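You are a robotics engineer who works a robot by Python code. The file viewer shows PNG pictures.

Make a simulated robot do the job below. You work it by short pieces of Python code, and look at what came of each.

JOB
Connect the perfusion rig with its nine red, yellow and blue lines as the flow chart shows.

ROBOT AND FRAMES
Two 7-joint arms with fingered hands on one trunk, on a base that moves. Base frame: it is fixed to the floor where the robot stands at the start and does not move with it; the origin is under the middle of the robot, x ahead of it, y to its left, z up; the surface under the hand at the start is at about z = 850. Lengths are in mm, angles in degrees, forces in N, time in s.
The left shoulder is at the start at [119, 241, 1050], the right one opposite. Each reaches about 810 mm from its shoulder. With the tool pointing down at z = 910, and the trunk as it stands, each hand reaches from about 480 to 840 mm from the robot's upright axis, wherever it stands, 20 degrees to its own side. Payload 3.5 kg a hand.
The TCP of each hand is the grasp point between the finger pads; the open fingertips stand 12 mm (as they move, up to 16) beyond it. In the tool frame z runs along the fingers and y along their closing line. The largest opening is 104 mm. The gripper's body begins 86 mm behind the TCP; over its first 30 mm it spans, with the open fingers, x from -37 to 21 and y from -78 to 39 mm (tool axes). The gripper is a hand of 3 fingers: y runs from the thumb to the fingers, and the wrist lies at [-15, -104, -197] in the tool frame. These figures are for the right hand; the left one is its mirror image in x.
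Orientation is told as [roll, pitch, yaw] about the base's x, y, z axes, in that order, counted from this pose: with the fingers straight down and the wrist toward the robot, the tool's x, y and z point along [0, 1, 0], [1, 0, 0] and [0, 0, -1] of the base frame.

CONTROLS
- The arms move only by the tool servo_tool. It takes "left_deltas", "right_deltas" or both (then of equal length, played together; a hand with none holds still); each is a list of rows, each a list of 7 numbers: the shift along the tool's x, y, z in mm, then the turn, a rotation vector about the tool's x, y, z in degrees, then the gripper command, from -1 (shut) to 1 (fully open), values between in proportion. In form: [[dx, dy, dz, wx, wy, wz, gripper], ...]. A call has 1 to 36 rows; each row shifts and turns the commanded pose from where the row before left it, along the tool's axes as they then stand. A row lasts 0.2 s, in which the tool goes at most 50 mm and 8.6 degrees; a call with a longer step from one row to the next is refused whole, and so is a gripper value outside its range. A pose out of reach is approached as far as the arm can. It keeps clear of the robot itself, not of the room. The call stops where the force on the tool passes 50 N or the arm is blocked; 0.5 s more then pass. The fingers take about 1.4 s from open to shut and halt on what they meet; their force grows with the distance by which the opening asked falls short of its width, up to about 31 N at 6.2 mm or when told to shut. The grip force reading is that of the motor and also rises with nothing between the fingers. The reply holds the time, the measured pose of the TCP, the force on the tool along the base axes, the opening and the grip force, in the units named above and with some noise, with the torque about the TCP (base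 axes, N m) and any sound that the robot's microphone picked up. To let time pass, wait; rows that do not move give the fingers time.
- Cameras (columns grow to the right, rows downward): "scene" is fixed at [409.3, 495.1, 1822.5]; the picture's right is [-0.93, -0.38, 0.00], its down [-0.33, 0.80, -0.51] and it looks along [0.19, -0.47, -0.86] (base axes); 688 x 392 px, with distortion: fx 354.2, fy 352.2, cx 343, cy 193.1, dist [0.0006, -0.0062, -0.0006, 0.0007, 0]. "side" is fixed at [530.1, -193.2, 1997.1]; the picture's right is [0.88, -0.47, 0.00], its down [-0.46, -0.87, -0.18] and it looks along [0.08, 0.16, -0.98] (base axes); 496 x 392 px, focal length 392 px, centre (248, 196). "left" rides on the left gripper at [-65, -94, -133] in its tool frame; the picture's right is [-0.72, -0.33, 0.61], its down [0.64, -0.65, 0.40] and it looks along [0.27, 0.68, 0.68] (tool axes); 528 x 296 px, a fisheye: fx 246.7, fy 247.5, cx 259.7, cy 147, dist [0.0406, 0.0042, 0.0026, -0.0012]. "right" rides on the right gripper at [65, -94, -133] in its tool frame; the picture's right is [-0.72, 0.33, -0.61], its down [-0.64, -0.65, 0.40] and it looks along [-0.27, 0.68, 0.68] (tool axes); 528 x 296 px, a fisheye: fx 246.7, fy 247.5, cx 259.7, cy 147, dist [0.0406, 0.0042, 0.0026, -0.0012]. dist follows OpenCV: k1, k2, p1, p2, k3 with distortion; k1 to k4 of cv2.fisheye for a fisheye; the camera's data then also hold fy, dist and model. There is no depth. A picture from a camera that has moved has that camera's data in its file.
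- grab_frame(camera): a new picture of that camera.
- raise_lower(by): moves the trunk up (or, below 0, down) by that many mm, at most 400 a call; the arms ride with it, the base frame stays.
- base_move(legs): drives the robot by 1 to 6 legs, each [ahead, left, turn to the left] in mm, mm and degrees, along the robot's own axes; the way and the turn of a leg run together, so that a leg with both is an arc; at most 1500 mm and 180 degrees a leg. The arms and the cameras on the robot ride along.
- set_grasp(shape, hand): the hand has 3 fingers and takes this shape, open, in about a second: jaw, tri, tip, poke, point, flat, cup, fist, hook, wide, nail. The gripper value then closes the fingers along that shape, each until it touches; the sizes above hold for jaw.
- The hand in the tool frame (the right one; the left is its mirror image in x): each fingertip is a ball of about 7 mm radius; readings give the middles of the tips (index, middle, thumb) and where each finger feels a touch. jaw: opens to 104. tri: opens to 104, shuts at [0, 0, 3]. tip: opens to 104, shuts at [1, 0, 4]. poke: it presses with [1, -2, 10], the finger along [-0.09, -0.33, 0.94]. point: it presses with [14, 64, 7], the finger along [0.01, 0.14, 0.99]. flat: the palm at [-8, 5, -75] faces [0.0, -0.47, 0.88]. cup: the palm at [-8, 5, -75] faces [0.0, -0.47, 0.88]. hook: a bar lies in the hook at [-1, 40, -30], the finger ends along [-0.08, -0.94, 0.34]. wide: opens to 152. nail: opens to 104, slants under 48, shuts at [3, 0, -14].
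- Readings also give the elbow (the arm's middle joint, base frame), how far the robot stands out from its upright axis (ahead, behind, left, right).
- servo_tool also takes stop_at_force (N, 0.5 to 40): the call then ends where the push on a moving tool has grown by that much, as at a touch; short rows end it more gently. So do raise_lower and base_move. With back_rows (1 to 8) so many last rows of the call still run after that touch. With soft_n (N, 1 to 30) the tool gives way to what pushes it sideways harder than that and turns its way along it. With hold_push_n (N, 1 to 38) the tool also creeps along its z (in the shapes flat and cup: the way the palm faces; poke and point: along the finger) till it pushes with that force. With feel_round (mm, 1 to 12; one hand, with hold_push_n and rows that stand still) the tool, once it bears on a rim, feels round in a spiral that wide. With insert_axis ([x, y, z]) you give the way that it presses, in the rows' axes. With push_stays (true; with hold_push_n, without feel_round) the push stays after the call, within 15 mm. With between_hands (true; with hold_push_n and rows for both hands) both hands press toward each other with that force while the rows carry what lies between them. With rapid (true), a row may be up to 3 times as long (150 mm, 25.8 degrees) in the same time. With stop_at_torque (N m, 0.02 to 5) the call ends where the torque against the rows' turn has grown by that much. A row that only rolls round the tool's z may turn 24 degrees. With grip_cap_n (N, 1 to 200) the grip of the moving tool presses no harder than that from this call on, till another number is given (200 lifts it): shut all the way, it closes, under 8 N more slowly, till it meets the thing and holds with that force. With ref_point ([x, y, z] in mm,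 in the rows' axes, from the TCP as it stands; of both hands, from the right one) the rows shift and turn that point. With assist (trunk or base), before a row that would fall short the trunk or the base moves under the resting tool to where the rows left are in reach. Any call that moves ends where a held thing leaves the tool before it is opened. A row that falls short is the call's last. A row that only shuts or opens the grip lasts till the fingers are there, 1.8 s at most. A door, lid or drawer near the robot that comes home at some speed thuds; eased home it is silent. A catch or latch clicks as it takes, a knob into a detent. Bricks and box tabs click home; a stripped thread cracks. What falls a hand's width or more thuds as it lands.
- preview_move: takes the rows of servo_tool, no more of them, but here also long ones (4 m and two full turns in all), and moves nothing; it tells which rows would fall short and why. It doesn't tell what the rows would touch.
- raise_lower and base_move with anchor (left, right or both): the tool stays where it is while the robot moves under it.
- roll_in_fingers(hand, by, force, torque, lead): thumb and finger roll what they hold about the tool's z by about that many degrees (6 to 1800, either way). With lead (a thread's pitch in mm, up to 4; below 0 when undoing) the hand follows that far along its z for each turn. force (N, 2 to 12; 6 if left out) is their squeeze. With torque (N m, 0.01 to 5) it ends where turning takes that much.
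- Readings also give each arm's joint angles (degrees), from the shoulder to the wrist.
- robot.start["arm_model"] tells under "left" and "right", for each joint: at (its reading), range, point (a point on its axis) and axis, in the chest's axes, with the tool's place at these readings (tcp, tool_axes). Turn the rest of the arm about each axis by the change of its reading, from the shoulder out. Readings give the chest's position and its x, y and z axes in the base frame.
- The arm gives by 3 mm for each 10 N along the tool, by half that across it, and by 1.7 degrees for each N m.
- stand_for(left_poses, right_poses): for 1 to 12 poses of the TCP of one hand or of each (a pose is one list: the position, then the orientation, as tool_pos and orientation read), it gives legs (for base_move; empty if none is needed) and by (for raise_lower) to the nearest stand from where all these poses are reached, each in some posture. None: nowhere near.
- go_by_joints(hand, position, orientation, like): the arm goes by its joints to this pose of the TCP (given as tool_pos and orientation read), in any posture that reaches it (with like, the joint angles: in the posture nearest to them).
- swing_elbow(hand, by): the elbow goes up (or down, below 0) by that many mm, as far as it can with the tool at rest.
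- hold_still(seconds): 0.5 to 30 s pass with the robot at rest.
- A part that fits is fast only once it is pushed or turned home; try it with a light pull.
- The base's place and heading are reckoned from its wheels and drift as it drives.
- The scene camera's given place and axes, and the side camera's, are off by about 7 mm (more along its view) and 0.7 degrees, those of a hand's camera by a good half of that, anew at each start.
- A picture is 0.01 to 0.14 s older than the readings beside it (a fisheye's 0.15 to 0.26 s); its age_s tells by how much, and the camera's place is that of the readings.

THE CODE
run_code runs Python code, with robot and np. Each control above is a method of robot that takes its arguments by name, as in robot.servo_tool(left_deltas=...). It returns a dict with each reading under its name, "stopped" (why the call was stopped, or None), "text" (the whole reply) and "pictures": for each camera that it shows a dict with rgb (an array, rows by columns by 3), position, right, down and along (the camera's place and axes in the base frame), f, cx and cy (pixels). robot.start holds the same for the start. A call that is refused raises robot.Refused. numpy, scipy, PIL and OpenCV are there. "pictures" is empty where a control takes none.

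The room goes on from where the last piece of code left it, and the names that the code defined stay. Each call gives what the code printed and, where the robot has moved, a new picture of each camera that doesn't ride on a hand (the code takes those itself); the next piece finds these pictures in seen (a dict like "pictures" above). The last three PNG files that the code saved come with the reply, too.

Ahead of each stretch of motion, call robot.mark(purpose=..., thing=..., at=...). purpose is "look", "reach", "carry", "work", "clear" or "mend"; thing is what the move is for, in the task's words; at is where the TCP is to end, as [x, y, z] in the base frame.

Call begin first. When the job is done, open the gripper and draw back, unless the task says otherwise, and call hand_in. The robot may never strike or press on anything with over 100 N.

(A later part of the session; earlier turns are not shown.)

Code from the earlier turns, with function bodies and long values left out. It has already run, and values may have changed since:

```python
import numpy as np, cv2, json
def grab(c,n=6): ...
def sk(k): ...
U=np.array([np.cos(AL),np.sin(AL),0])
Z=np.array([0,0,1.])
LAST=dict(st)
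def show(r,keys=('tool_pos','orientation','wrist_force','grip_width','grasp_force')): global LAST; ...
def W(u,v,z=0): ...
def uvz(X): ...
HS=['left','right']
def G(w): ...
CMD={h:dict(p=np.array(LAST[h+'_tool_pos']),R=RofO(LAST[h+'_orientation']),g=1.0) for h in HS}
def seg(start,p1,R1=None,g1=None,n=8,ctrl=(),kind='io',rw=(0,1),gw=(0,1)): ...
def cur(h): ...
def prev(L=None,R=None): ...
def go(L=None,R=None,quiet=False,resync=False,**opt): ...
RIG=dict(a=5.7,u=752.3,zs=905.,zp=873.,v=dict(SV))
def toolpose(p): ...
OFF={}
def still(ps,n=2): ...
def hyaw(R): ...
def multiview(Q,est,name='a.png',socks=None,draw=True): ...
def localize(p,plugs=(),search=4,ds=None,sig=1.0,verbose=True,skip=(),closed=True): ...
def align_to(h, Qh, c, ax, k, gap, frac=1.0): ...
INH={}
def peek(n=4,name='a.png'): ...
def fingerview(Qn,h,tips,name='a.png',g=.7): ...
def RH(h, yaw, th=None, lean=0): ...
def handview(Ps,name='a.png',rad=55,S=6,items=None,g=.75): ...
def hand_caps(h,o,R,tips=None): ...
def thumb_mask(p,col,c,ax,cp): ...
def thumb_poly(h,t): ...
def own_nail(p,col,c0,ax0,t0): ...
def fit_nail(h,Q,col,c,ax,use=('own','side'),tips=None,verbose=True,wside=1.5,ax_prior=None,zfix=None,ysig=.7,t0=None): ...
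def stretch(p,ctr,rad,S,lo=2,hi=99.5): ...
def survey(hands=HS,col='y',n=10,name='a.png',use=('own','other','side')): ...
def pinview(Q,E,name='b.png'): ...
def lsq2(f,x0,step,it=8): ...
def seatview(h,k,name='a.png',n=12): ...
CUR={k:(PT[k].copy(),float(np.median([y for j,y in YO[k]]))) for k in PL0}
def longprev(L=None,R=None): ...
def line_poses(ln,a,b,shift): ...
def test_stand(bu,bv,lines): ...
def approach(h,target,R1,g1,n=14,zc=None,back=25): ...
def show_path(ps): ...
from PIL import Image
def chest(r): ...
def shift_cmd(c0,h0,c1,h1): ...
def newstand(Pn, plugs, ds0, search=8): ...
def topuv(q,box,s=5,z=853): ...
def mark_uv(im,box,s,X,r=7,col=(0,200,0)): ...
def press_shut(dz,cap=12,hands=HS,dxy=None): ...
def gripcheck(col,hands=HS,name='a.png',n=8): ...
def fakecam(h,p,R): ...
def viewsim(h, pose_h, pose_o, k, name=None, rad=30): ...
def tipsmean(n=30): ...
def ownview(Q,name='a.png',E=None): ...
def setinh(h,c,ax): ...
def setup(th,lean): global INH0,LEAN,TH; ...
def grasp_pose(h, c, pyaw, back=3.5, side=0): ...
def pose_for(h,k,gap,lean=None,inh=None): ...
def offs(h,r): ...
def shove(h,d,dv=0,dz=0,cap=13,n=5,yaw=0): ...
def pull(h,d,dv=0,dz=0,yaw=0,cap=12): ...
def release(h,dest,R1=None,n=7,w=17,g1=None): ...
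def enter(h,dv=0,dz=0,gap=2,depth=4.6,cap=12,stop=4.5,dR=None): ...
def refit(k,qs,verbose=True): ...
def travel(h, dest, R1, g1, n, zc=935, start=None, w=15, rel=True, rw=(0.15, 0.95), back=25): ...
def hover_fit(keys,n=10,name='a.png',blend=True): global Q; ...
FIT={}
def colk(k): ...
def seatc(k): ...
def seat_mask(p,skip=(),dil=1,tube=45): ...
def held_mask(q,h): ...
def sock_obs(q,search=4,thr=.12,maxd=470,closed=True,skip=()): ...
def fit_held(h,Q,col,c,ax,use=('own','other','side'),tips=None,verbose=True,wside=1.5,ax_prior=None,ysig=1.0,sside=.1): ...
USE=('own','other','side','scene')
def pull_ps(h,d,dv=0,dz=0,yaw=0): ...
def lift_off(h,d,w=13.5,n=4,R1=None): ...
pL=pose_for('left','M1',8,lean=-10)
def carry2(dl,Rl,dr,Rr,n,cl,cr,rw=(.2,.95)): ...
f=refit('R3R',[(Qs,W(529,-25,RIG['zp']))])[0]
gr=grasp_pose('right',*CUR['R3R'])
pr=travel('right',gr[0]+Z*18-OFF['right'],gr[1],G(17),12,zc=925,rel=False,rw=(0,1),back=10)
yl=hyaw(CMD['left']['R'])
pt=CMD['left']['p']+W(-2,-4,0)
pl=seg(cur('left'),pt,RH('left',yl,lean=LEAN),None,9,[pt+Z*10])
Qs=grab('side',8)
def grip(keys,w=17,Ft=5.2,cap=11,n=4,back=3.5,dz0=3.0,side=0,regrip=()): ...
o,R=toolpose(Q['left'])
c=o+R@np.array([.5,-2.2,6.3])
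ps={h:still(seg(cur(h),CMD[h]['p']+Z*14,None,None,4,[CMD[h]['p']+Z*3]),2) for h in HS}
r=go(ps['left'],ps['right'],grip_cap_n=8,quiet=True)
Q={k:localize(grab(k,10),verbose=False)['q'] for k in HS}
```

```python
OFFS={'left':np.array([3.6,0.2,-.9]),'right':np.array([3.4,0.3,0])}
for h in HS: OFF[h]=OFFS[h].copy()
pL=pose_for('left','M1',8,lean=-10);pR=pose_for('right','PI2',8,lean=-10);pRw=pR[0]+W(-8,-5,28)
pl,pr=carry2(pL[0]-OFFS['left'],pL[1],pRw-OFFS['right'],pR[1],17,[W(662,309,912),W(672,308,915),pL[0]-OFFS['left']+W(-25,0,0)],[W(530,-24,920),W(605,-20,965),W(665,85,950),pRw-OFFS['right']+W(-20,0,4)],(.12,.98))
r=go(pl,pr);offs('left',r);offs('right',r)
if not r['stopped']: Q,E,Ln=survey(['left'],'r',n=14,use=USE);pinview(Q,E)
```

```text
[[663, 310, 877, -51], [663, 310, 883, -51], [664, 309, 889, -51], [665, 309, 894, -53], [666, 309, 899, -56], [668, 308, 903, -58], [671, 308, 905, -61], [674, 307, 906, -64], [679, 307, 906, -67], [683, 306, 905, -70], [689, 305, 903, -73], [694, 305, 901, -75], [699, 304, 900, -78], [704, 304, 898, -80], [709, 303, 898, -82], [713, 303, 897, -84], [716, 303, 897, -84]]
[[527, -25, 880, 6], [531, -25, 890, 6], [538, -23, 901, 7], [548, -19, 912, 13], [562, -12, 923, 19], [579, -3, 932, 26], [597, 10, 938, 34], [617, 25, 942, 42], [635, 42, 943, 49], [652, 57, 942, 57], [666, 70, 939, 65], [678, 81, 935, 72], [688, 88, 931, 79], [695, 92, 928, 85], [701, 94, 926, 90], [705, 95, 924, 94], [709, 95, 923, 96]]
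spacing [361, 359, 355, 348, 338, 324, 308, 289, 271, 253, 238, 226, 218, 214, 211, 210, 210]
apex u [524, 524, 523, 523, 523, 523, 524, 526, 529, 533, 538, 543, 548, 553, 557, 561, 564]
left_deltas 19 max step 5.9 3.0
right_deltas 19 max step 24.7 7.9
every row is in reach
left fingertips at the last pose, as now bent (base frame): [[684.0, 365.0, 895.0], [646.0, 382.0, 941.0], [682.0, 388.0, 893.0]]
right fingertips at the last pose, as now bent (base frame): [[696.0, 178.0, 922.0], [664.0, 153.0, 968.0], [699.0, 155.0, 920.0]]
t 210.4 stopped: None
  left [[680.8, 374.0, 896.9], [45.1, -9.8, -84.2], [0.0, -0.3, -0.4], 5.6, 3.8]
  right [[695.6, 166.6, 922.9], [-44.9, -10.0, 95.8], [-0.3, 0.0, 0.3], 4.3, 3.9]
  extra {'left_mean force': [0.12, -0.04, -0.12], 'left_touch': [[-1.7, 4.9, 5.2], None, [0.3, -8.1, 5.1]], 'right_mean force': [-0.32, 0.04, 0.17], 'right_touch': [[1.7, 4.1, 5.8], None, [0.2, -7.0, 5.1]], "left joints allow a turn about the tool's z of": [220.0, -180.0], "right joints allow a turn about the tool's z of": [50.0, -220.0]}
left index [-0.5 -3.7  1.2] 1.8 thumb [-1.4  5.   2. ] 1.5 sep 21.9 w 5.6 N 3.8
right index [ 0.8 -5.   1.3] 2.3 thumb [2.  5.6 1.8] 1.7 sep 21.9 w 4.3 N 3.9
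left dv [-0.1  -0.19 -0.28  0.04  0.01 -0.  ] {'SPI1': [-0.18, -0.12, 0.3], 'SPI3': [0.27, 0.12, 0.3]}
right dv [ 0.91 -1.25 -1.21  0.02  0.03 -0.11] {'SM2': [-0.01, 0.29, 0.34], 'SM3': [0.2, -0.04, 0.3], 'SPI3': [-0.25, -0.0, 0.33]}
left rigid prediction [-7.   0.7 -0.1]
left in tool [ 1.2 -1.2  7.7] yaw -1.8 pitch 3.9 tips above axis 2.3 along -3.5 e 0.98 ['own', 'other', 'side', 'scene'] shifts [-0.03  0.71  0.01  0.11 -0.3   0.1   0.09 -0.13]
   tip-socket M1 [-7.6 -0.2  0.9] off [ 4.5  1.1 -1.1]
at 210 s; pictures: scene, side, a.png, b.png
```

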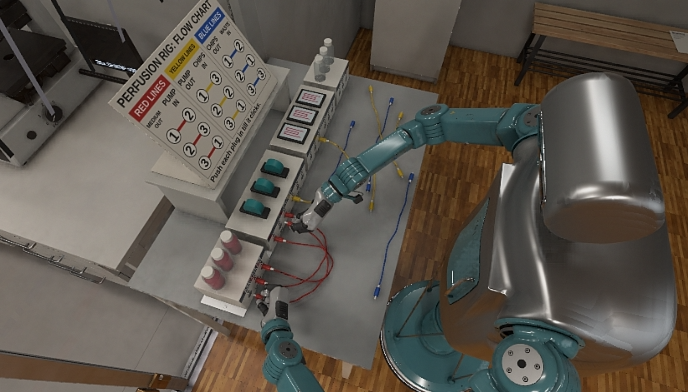

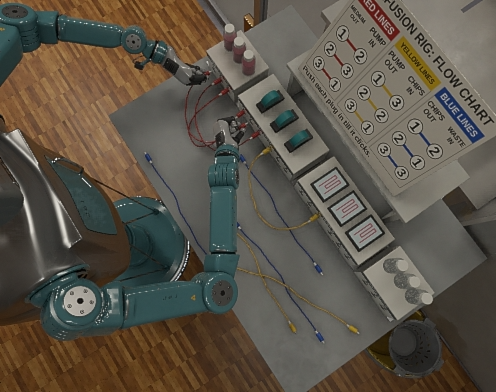

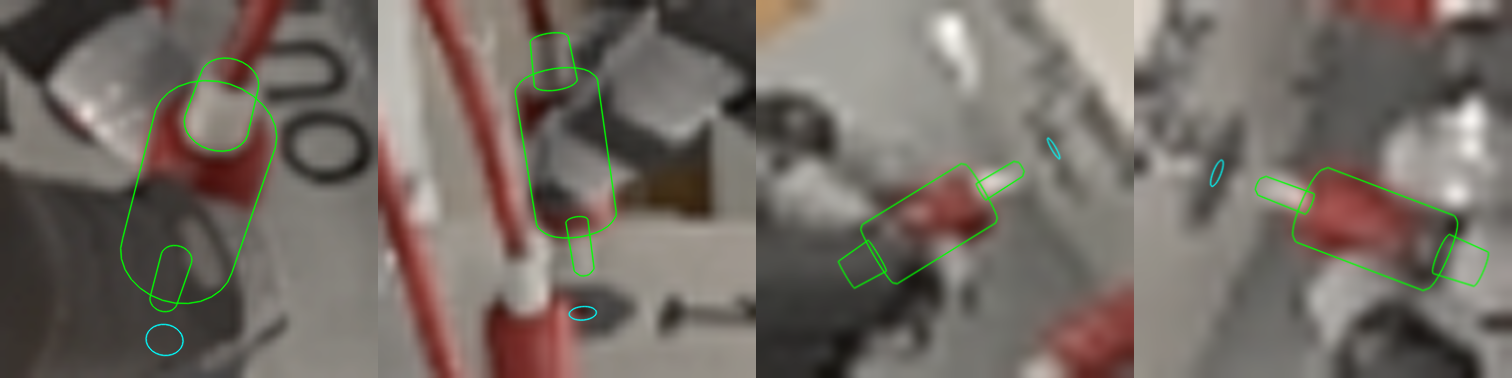

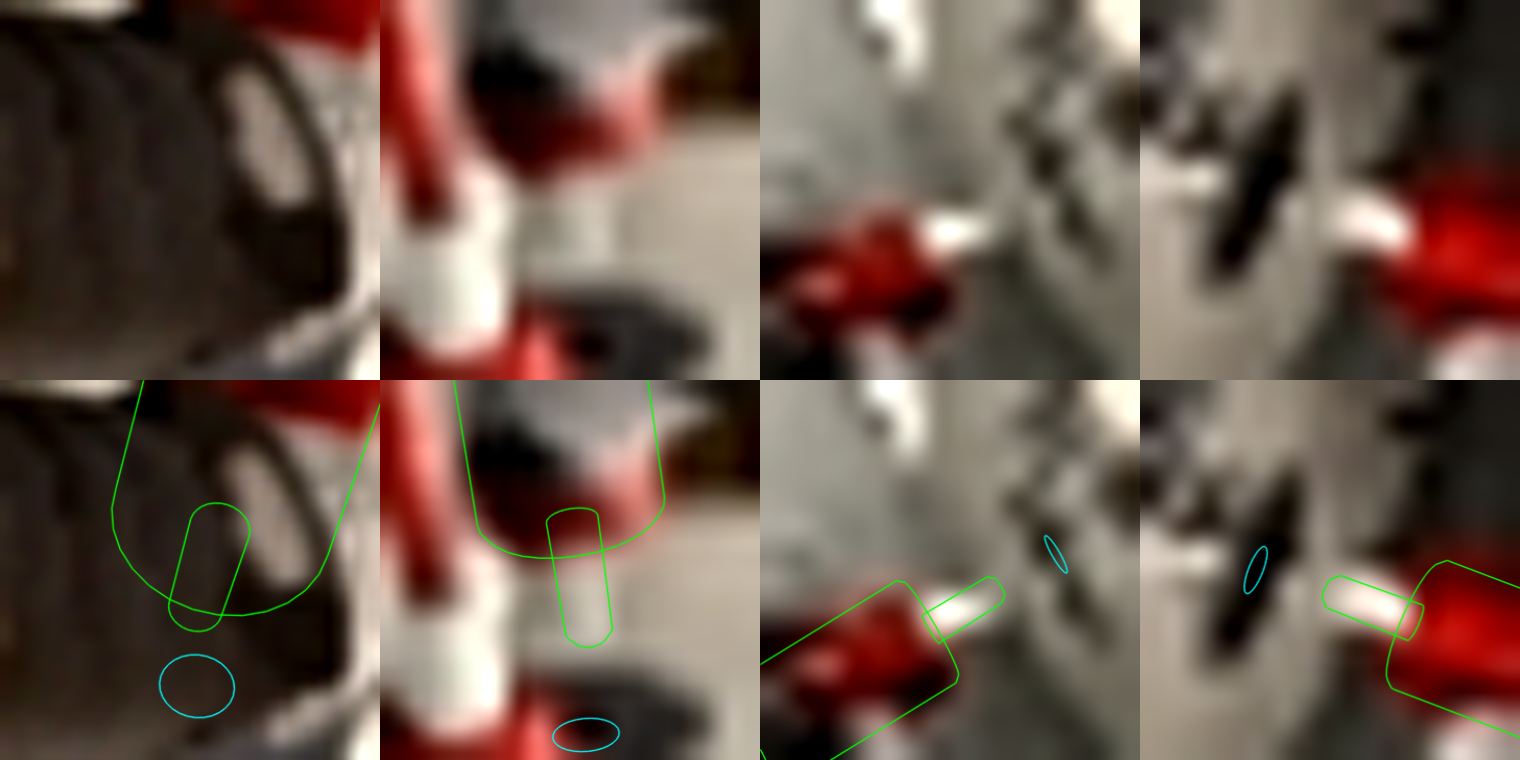

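```python
def enter2(h,c,ax,k,frac=.6,depth=4.6,cap=9,stop=4.5,d=(0,0),go_=True):
    p1,R1=align_to(h,Q[h],c,ax,k,2.2,frac);p1=p1+W(0,*d);setinh(h,c,ax)
    a=seg(cur(h),p1,R1,None,2,kind='lin');n=int(np.ceil((2.2+depth)/1.4))
    ps=still(a+seg(a[-1],p1+U*(2.2+depth),n=n,kind='lin'),2);pr=np.array(LAST[h+'_tool_pos'])
    if not go_: return ps
    r=go(ps if h=='left' else None,ps if h=='right' else None,quiet=True,stop_at_force=stop,grip_cap_n=cap)
    print('t',r['t'],r['stopped']);print(h,'moved',uvz(np.array(r[h+'_tool_pos'])-pr).round(1),'of',uvz(ps[-1][0]-a[0][0]+(a[0][0]-p1)*0+(p1-a[0][0])).round(1),'F',uvz(r.get(h+'_mean force',r[h+'_wrist_force'])).round(1),r[h+'_fingertips'],r.get('heard'));offs(h,r)
    return r
robot.mark(purpose='work',thing='red plug into MEDIUM OUT 1',at=list(map(float,CMD['left']['p']+U*17)))
r=enter2('left',*E['left'],'M1',d=(0,.2))
Q,E,Ln=survey(['left'],'r',n=10,use=USE);pinview(Q,E)
```

```text
t 212.7 None
left moved [11.8  0.3 -0.9] of [12.4 -0.3  0.4] F [-2.3  0.5 -0.2] [[-1.2, 8.6, 4.0], [7.8, -2.7, -57.9], [1.3, -12.0, 2.7]] None
left index [-0.1 -4.4  1.1] 1.6 thumb [-1.8  5.   2.5] 2.1 sep 20.8 w 5.2 N 9.0
left dv [-1.45 -2.29 -0.22  0.03  0.02 -0.06] {'SM3': [-0.01, -0.26, 0.3], 'SPI1': [-0.26, 0.04, 0.3], 'SPI3': [0.39, 0.07, 0.3]}
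right dv [ 0.81 -1.23 -1.18  0.03  0.03 -0.11] {'SM2': [-0.02, 0.44, 0.34], 'SM3': [0.23, -0.13, 0.3], 'SPI3': [-0.28, 0.01, 0.34]}
left rigid prediction [ 3.5 -1.7 -0.1]
left in tool [ 0.  -2.   7.7] yaw 4.8 pitch 2.0 tips above axis 3.3 along -2.8 e 1.33 ['own', 'other', 'side', 'scene'] shifts [ 0.67  0.44  0.06  0.16 -0.36 -0.08  0.3  -0.26]
   tip-socket M1 [ 2.5  1.  -0.7] off [ 3.5 -0.7 -1.3]
at 213 s; pictures: scene, side, a.png, b.png
```

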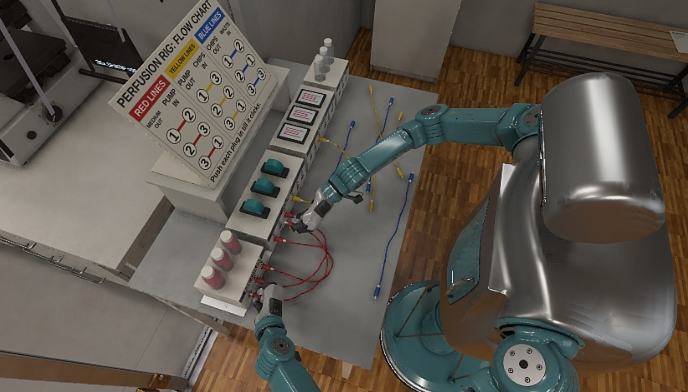

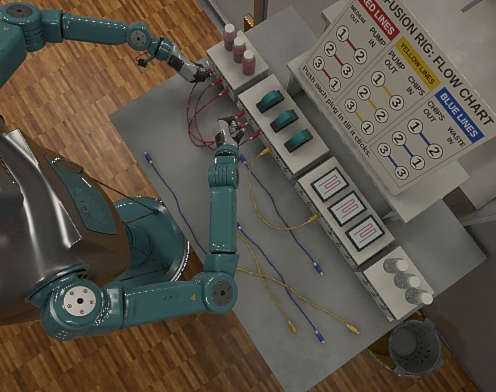

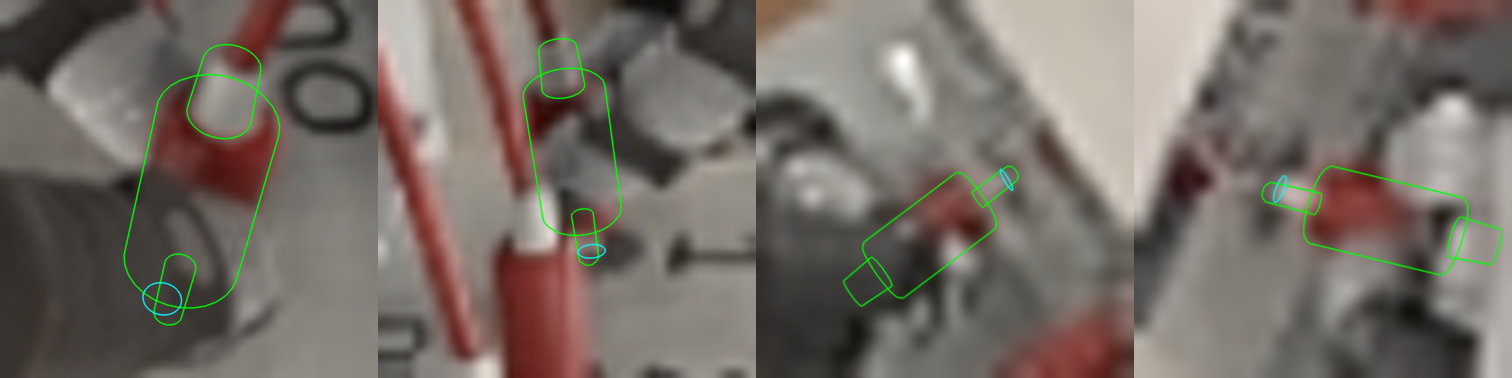

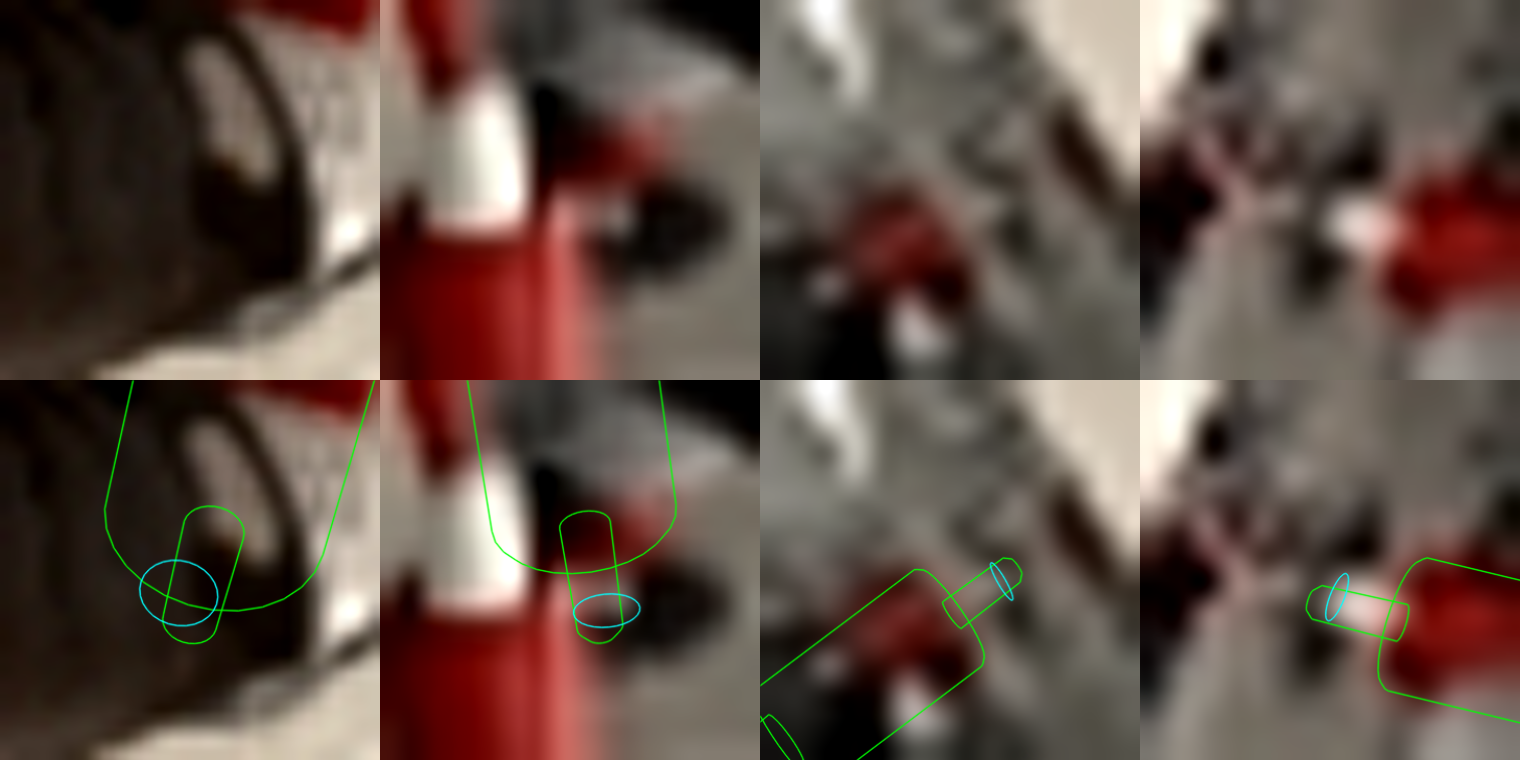

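```python
r=shove('left',5.5,1.0,1.8,10,n=2,yaw=-1)
Q,E,Ln=survey(['left'],'r',n=10,use=USE);ownview(Q,'b.png',E)
```

```text
t 213.6 None HEARD None
left moved [3.2 0.4 3. ] F [-6.4  0.8  0.4] [[-1.0, 7.6, 3.7], [7.8, -2.7, -57.9], [1.3, -12.0, 2.7]]
left index [-1.4 -4.5  1.2] 2.6 thumb [-1.9  5.   2.1] 1.9 sep 19.8 w 5.3 N 10.3
left dv [-0.21 -1.1  -0.39  0.04  0.02  0.01] {'SM3': [-0.0, -0.33, 0.3], 'SPI1': [-0.25, 0.16, 0.3], 'SPI3': [0.38, 0.16, 0.3]}
right dv [ 1.46 -0.76 -0.95  0.02  0.02 -0.13] {'SM2': [-0.04, 0.43, 0.35], 'SM3': [0.2, -0.03, 0.3], 'SPI3': [-0.2, -0.05, 0.33]}
left rigid prediction [ 5.7 -1.3  1.8]
left in tool [ 0.1 -1.3  6.8] yaw 5.2 pitch 11.0 tips above axis 2.8 along -1.8 e 1.31 ['own', 'other', 'side', 'scene'] shifts [-0.22  0.47 -0.02  0.09 -0.23  0.09  0.13 -0.08]
   tip-socket M1 [3.8 1.2 5.2] off [ 0.3 -1.3 -1.2]
at 214 s; pictures: scene, side, a.png, b.png
```

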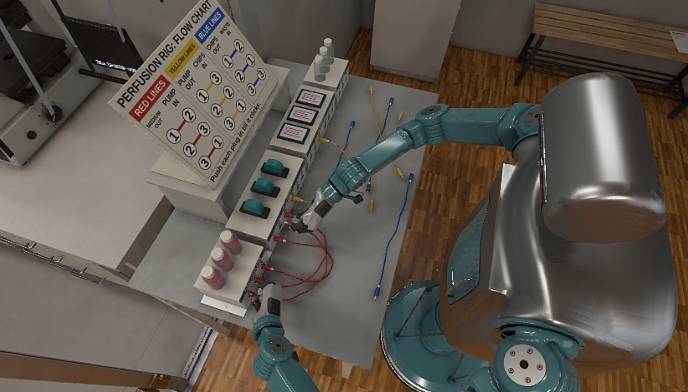

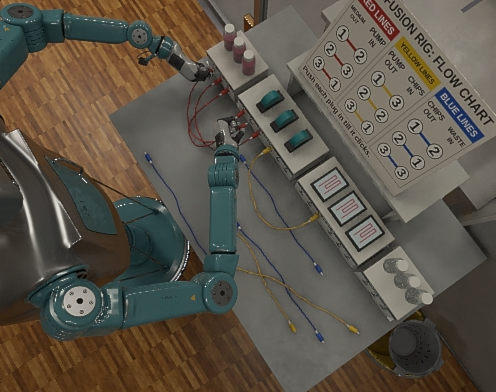

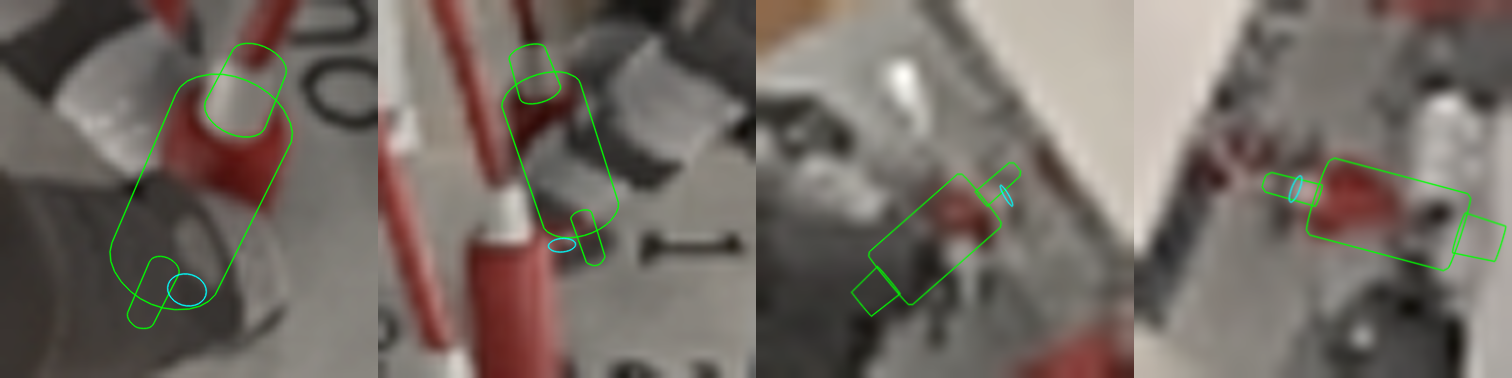

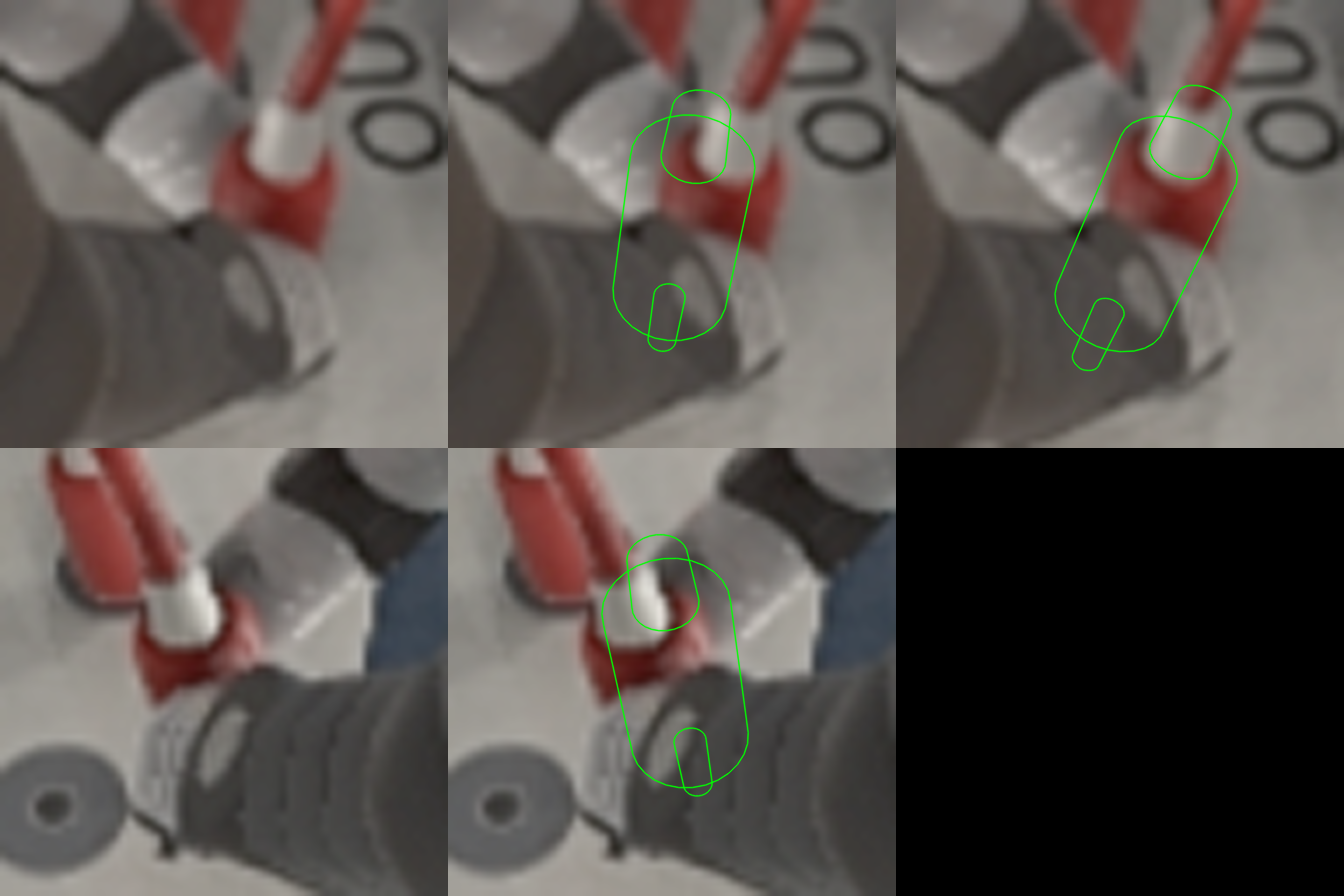

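```python
o,R=toolpose(Q['right']);ct,at=INH['right']
for use in (USE,('own','other','side'),('own','side','scene')):
    Er=fit_held('right',Q,'r',o+R@ct,R@at,use)
Er=fit_held('right',Q,'r',o+R@ct,R@at,USE,verbose=False)
multiview(Q,{'right':Er},'a.png')
Image.fromarray(np.vstack([topuv(Q[c],(450,770,-100,400),2.8,856) for c in ('side','scene')])).save('b.png')
```

```text
right in tool [-1.5 -1.5  8.5] yaw -2.6 pitch 4.7 tips above axis 2.7 along -3.7 e 1.08 ['own', 'other', 'side', 'scene'] shifts [-0.85  0.33 -0.07 -0.02 -0.09 -0.23  0.03 -0.13]
right in tool [-1.4 -1.2  8.6] yaw -3.9 pitch 5.2 tips above axis 2.8 along -3.6 e 1.02 ['own', 'other', 'side'] shifts [-0.97  0.41 -0.11 -0.04 -0.08 -0.26]
right in tool [-1.3 -1.3  9. ] yaw -2.4 pitch 4.1 tips above axis 3.1 along -3.9 e 0.95 ['own', 'side', 'scene'] shifts [-0.69  0.24 -0.12 -0.17  0.12 -0.28]
at 214 s; pictures: a.png, b.png
```

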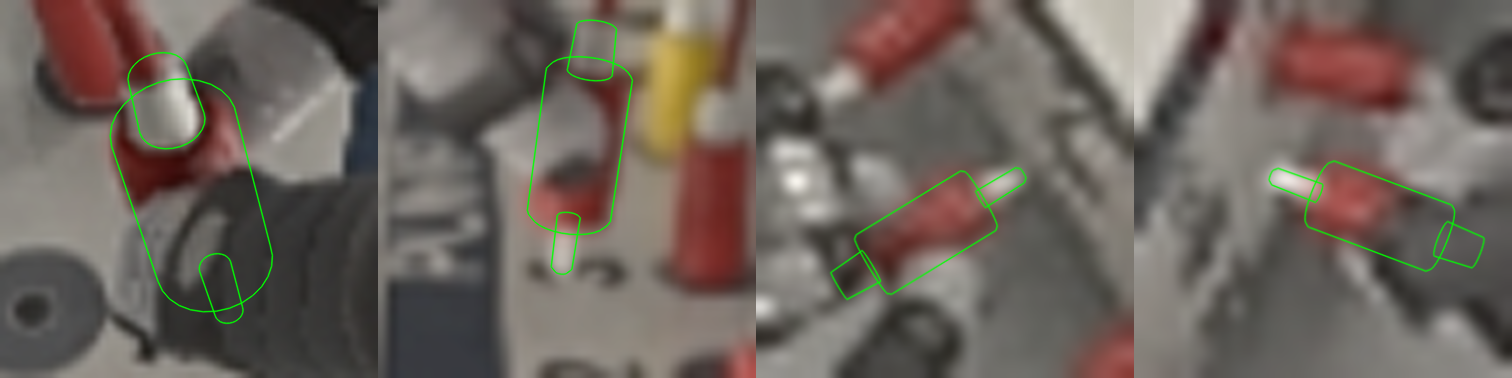

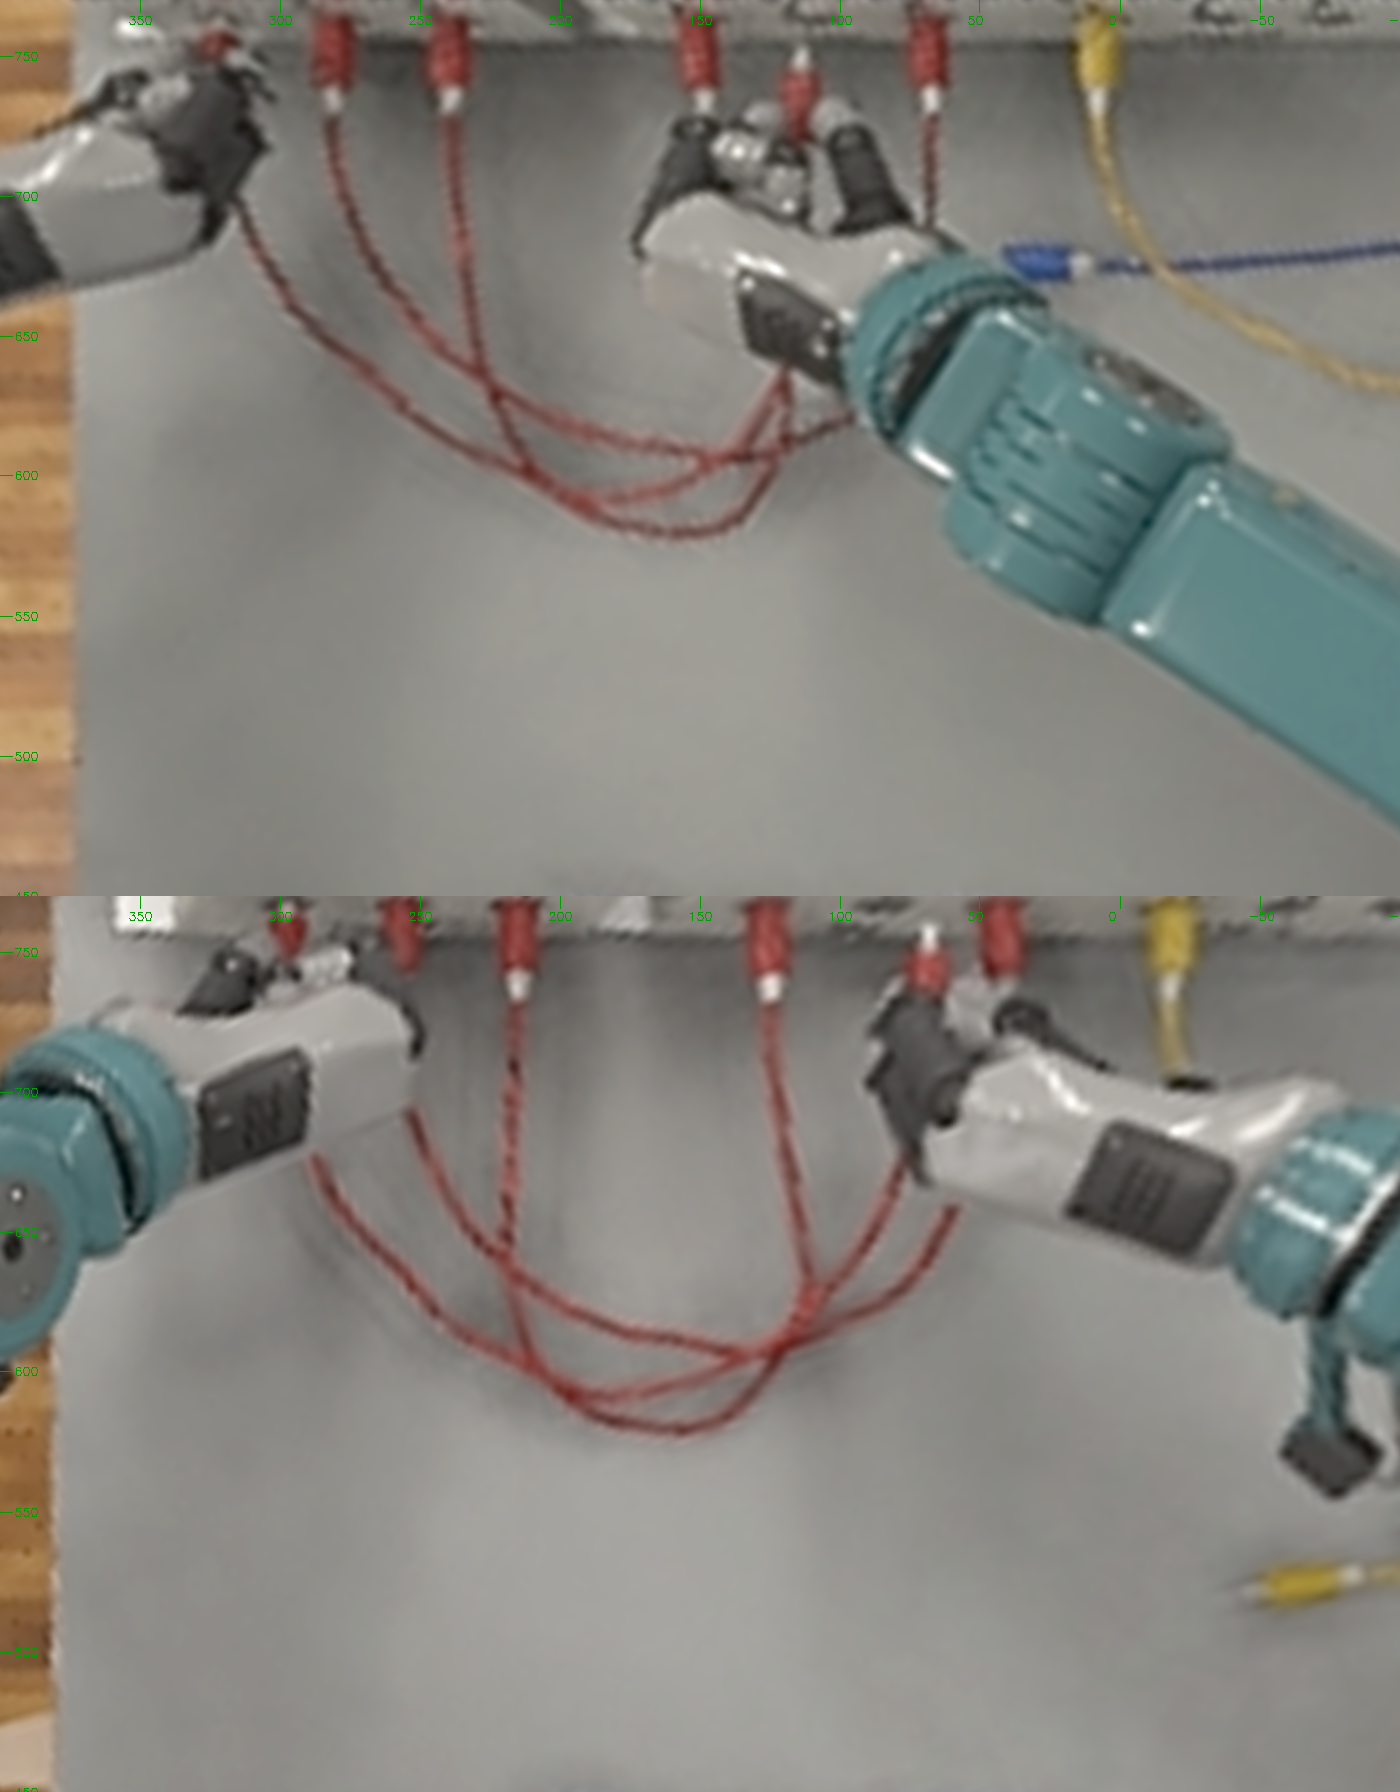

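```python
OFF['left']=np.array([3.6,0.0,-1.1]);OFF['right']=toolpose(Q['right'])[0]-CMD['right']['p'];print(OFF['right'])
tl=W(719,322,862.8)-OFF['left'];tr=W(719,98,862.5)-OFF['right']
robot.mark(purpose='mend',thing='red plugs: set them down and grip anew',at=list(map(float,tl)))
p0=CMD['left']['p']
pl=seg(cur('left'),tl,RH('left',RIG['a']-90,lean=LEAN),None,9,[p0+W(-20,0,-1),p0+W(-20,0,-1),tl+W(0,-4,14)],'io',(.35,1))
pr=seg(cur('right'),tr,RH('right',RIG['a']+90,lean=LEAN),None,9,[tr+Z*45,tr+Z*8])
show_path(pl)
r=go(still(pl),still(pr),grip_cap_n=8);offs('left',r);offs('right',r)
Q={k:localize(grab(k,10))['q'] for k in HS};ownview(Q);print([uvz(toolpose(Q[h])[0]).round(1) for h in HS],[(toolpose(Q[h])[0]-CMD[h]['p']).round(1) for h in HS])
Qs=grab('side',10);Qc=grab('scene',10)
Image.fromarray(np.vstack([topuv(q,(560,770,0,400),3.5,856) for q in (Qs,Qc)])).save('b.png')
```

```text
[ 3.57141323  0.73887047 -1.25414299]
[[729, 304, 899, -84], [724, 304, 898, -84], [719, 305, 897, -84], [716, 307, 893, -84], [715, 311, 888, -84], [715, 315, 881, -84], [715, 318, 874, -84], [715, 321, 868, -84], [715, 322, 864, -84]]
t 216.0 stopped: None
  left [[678.7, 394.1, 864.0], [45.0, -4.5, -84.2], [-0.7, 0.0, 0.2], 3.7, 3.9]
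  right [[701.1, 171.0, 864.6], [-44.7, -4.6, 95.9], [-0.7, 0.1, 0.7], 5.8, 3.5]
  extra {'left_mean force': [0.15, -0.21, -0.57], 'left_touch': [[-2.0, 3.5, 5.9], None, [-0.5, -7.4, 4.9]], 'right_mean force': [-0.28, 0.08, -0.15], 'right_touch': [[1.5, 4.9, 4.9], None, [0.5, -6.7, 4.5]], "left joints allow a turn about the tool's z of": [220.0, -150.0], "right joints allow a turn about the tool's z of": [50.0, -200.0]}
left index [-0.8 -5.   0.9] 1.6 thumb [-1.9  5.2  1.9] 2.3 sep 21.4 w 3.7 N 3.9
right index [ 0.6 -4.2  0.4] 1.0 thumb [1.  5.3 1.2] 1.1 sep 21.2 w 5.8 N 3.5
nothing seen
right dv [ 0.07 -0.15  0.01 -0.   -0.   -0.  ] {'SPI3': [-0.0, 0.02, 0.43]}
[array([719.6, 322.5, 863.9]), array([718.5,  98.2, 864.2])] [array([4.1, 0.5, 0. ]), array([3.1, 0.9, 0.5])]
at 216 s; pictures: scene, side, a.png, b.png
```

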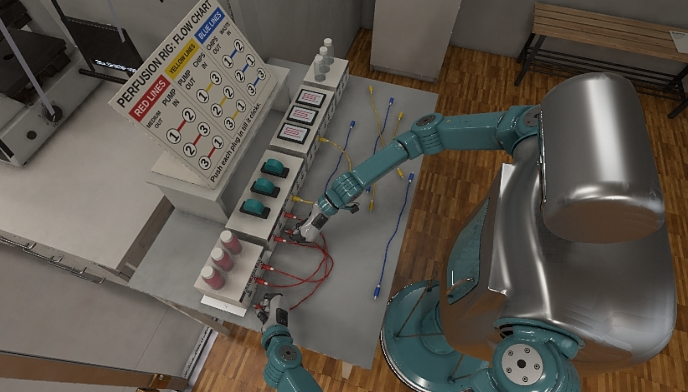

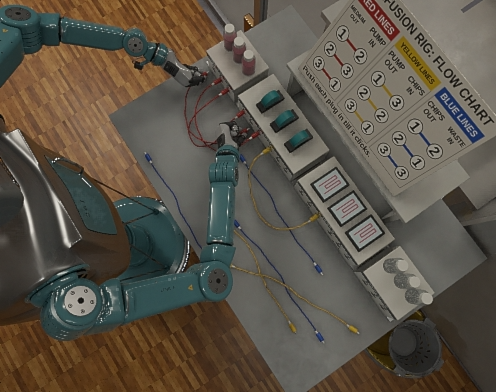

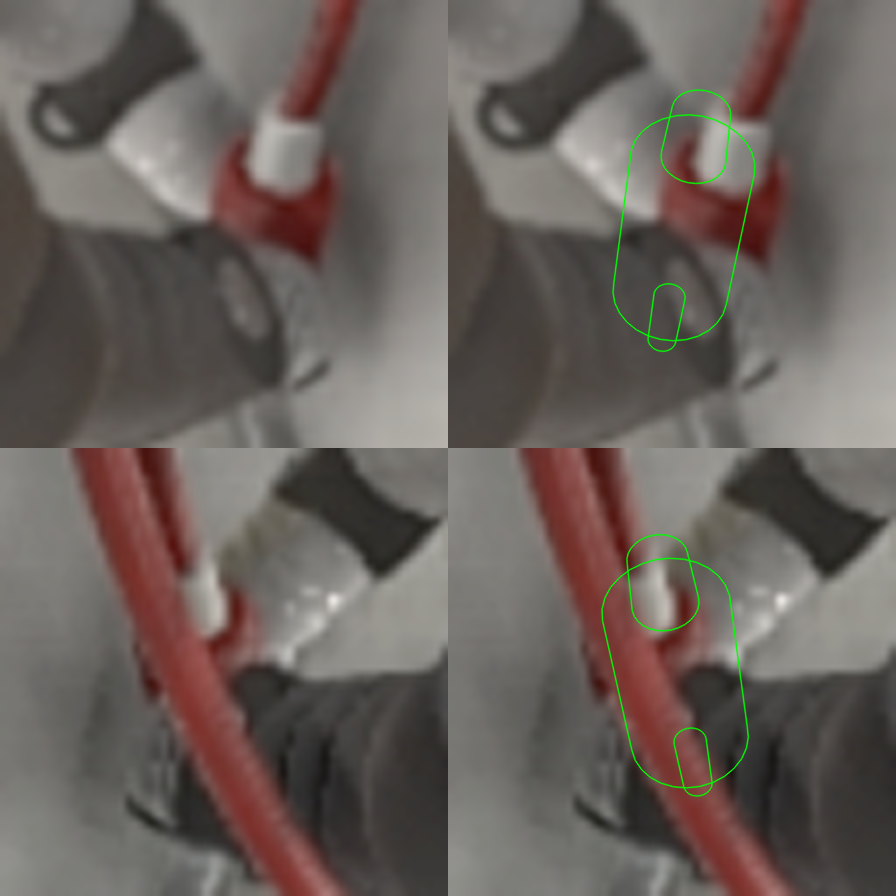

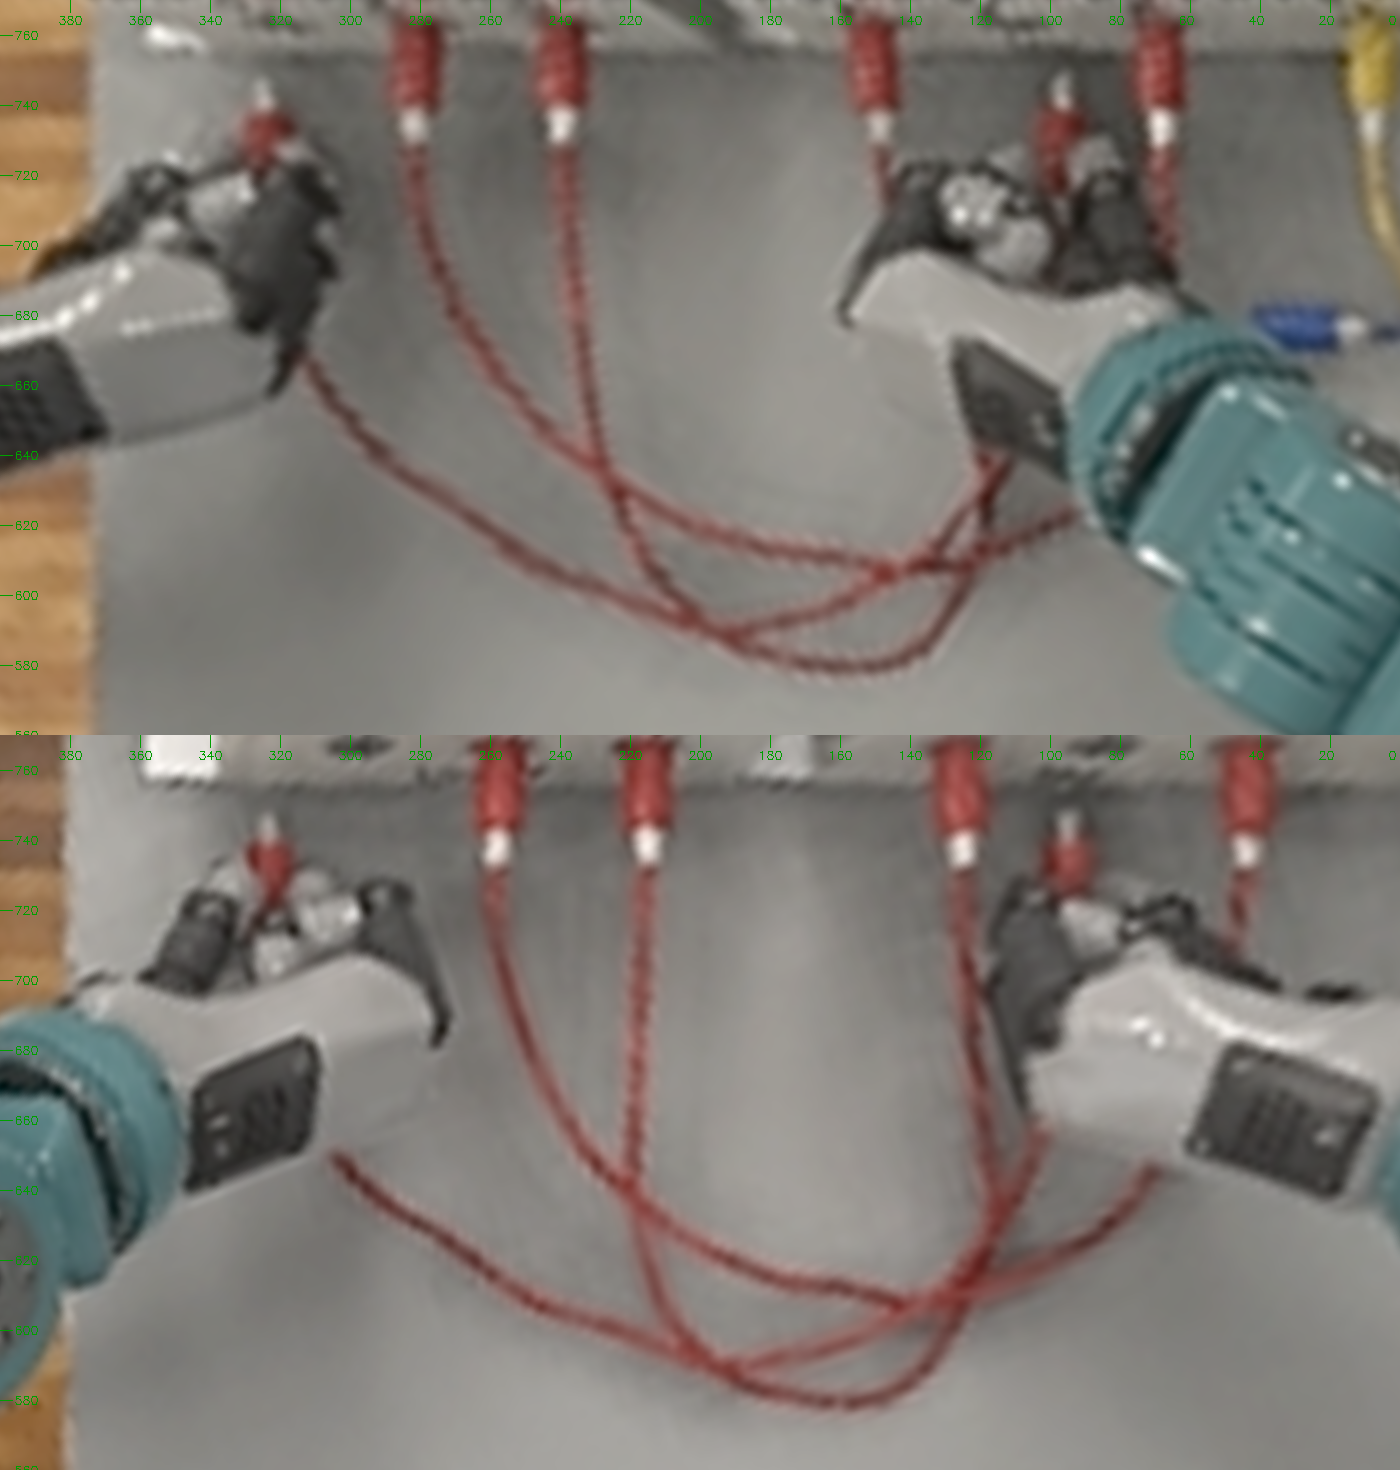

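```python
OFF['left']=np.array([3.9,0.3,-.5]);OFF['right']=np.array([3.2,0.9,-.2])
for h,k,ct in (('left','R3L',[.2,-1.5,8.0]),('right','R3R',[-1.5,-1.4,8.5])):
    c=CMD[h]['p']+OFF[h]+CMD[h]['R']@np.array(ct);c[2]=RIG['zp'];CUR[k]=(c,RIG['a']);print(uvz(c).round(1))
r=grip({'left':'R3L','right':'R3R'},regrip=HS,cap=12,dz0=3.2,back=4.0)
Q={k:localize(grab(k,8),verbose=False)['q'] for k in HS};ownview(Q)
```

```text
[725.1 323.3 856.6]
[725.7  97.2 856.6]
left press 5.08 [None, None, [-0.7, -18.0, 12.2]] [[-0.1, 15.3, 3.4], [9.6, -4.9, -47.7], [1.9, -15.3, 2.6]]
right press 5.4 [None, None, [2.0, -18.3, 11.6]] [[0.5, 13.3, 4.1], [-9.1, -3.2, -46.6], [-2.4, -14.7, 3.6]]
t 220.6 None
left F [0.54, -0.08, 3.89] [[-1.7, 9.5, 4.6], [8.1, -3.3, -55.7], [1.7, -10.9, 3.2]]
left index [ 0.2 -1.7  0.3] 0.2 thumb [-0.8  4.9  0.6] 0.6 sep 20.7 w 7.5 N 12.1
right F [-0.03, -0.56, 3.27] [[0.9, 9.4, 3.8], [-9.3, -3.0, -54.6], [-1.9, -12.5, 3.0]]
right index [ 0.1 -3.2  0.2] 0.5 thumb [1.3 4.3 0.7] 1.1 sep 22.1 w 7.4 N 11.4
nothing seen
at 221 s; pictures: scene, side, a.png
```

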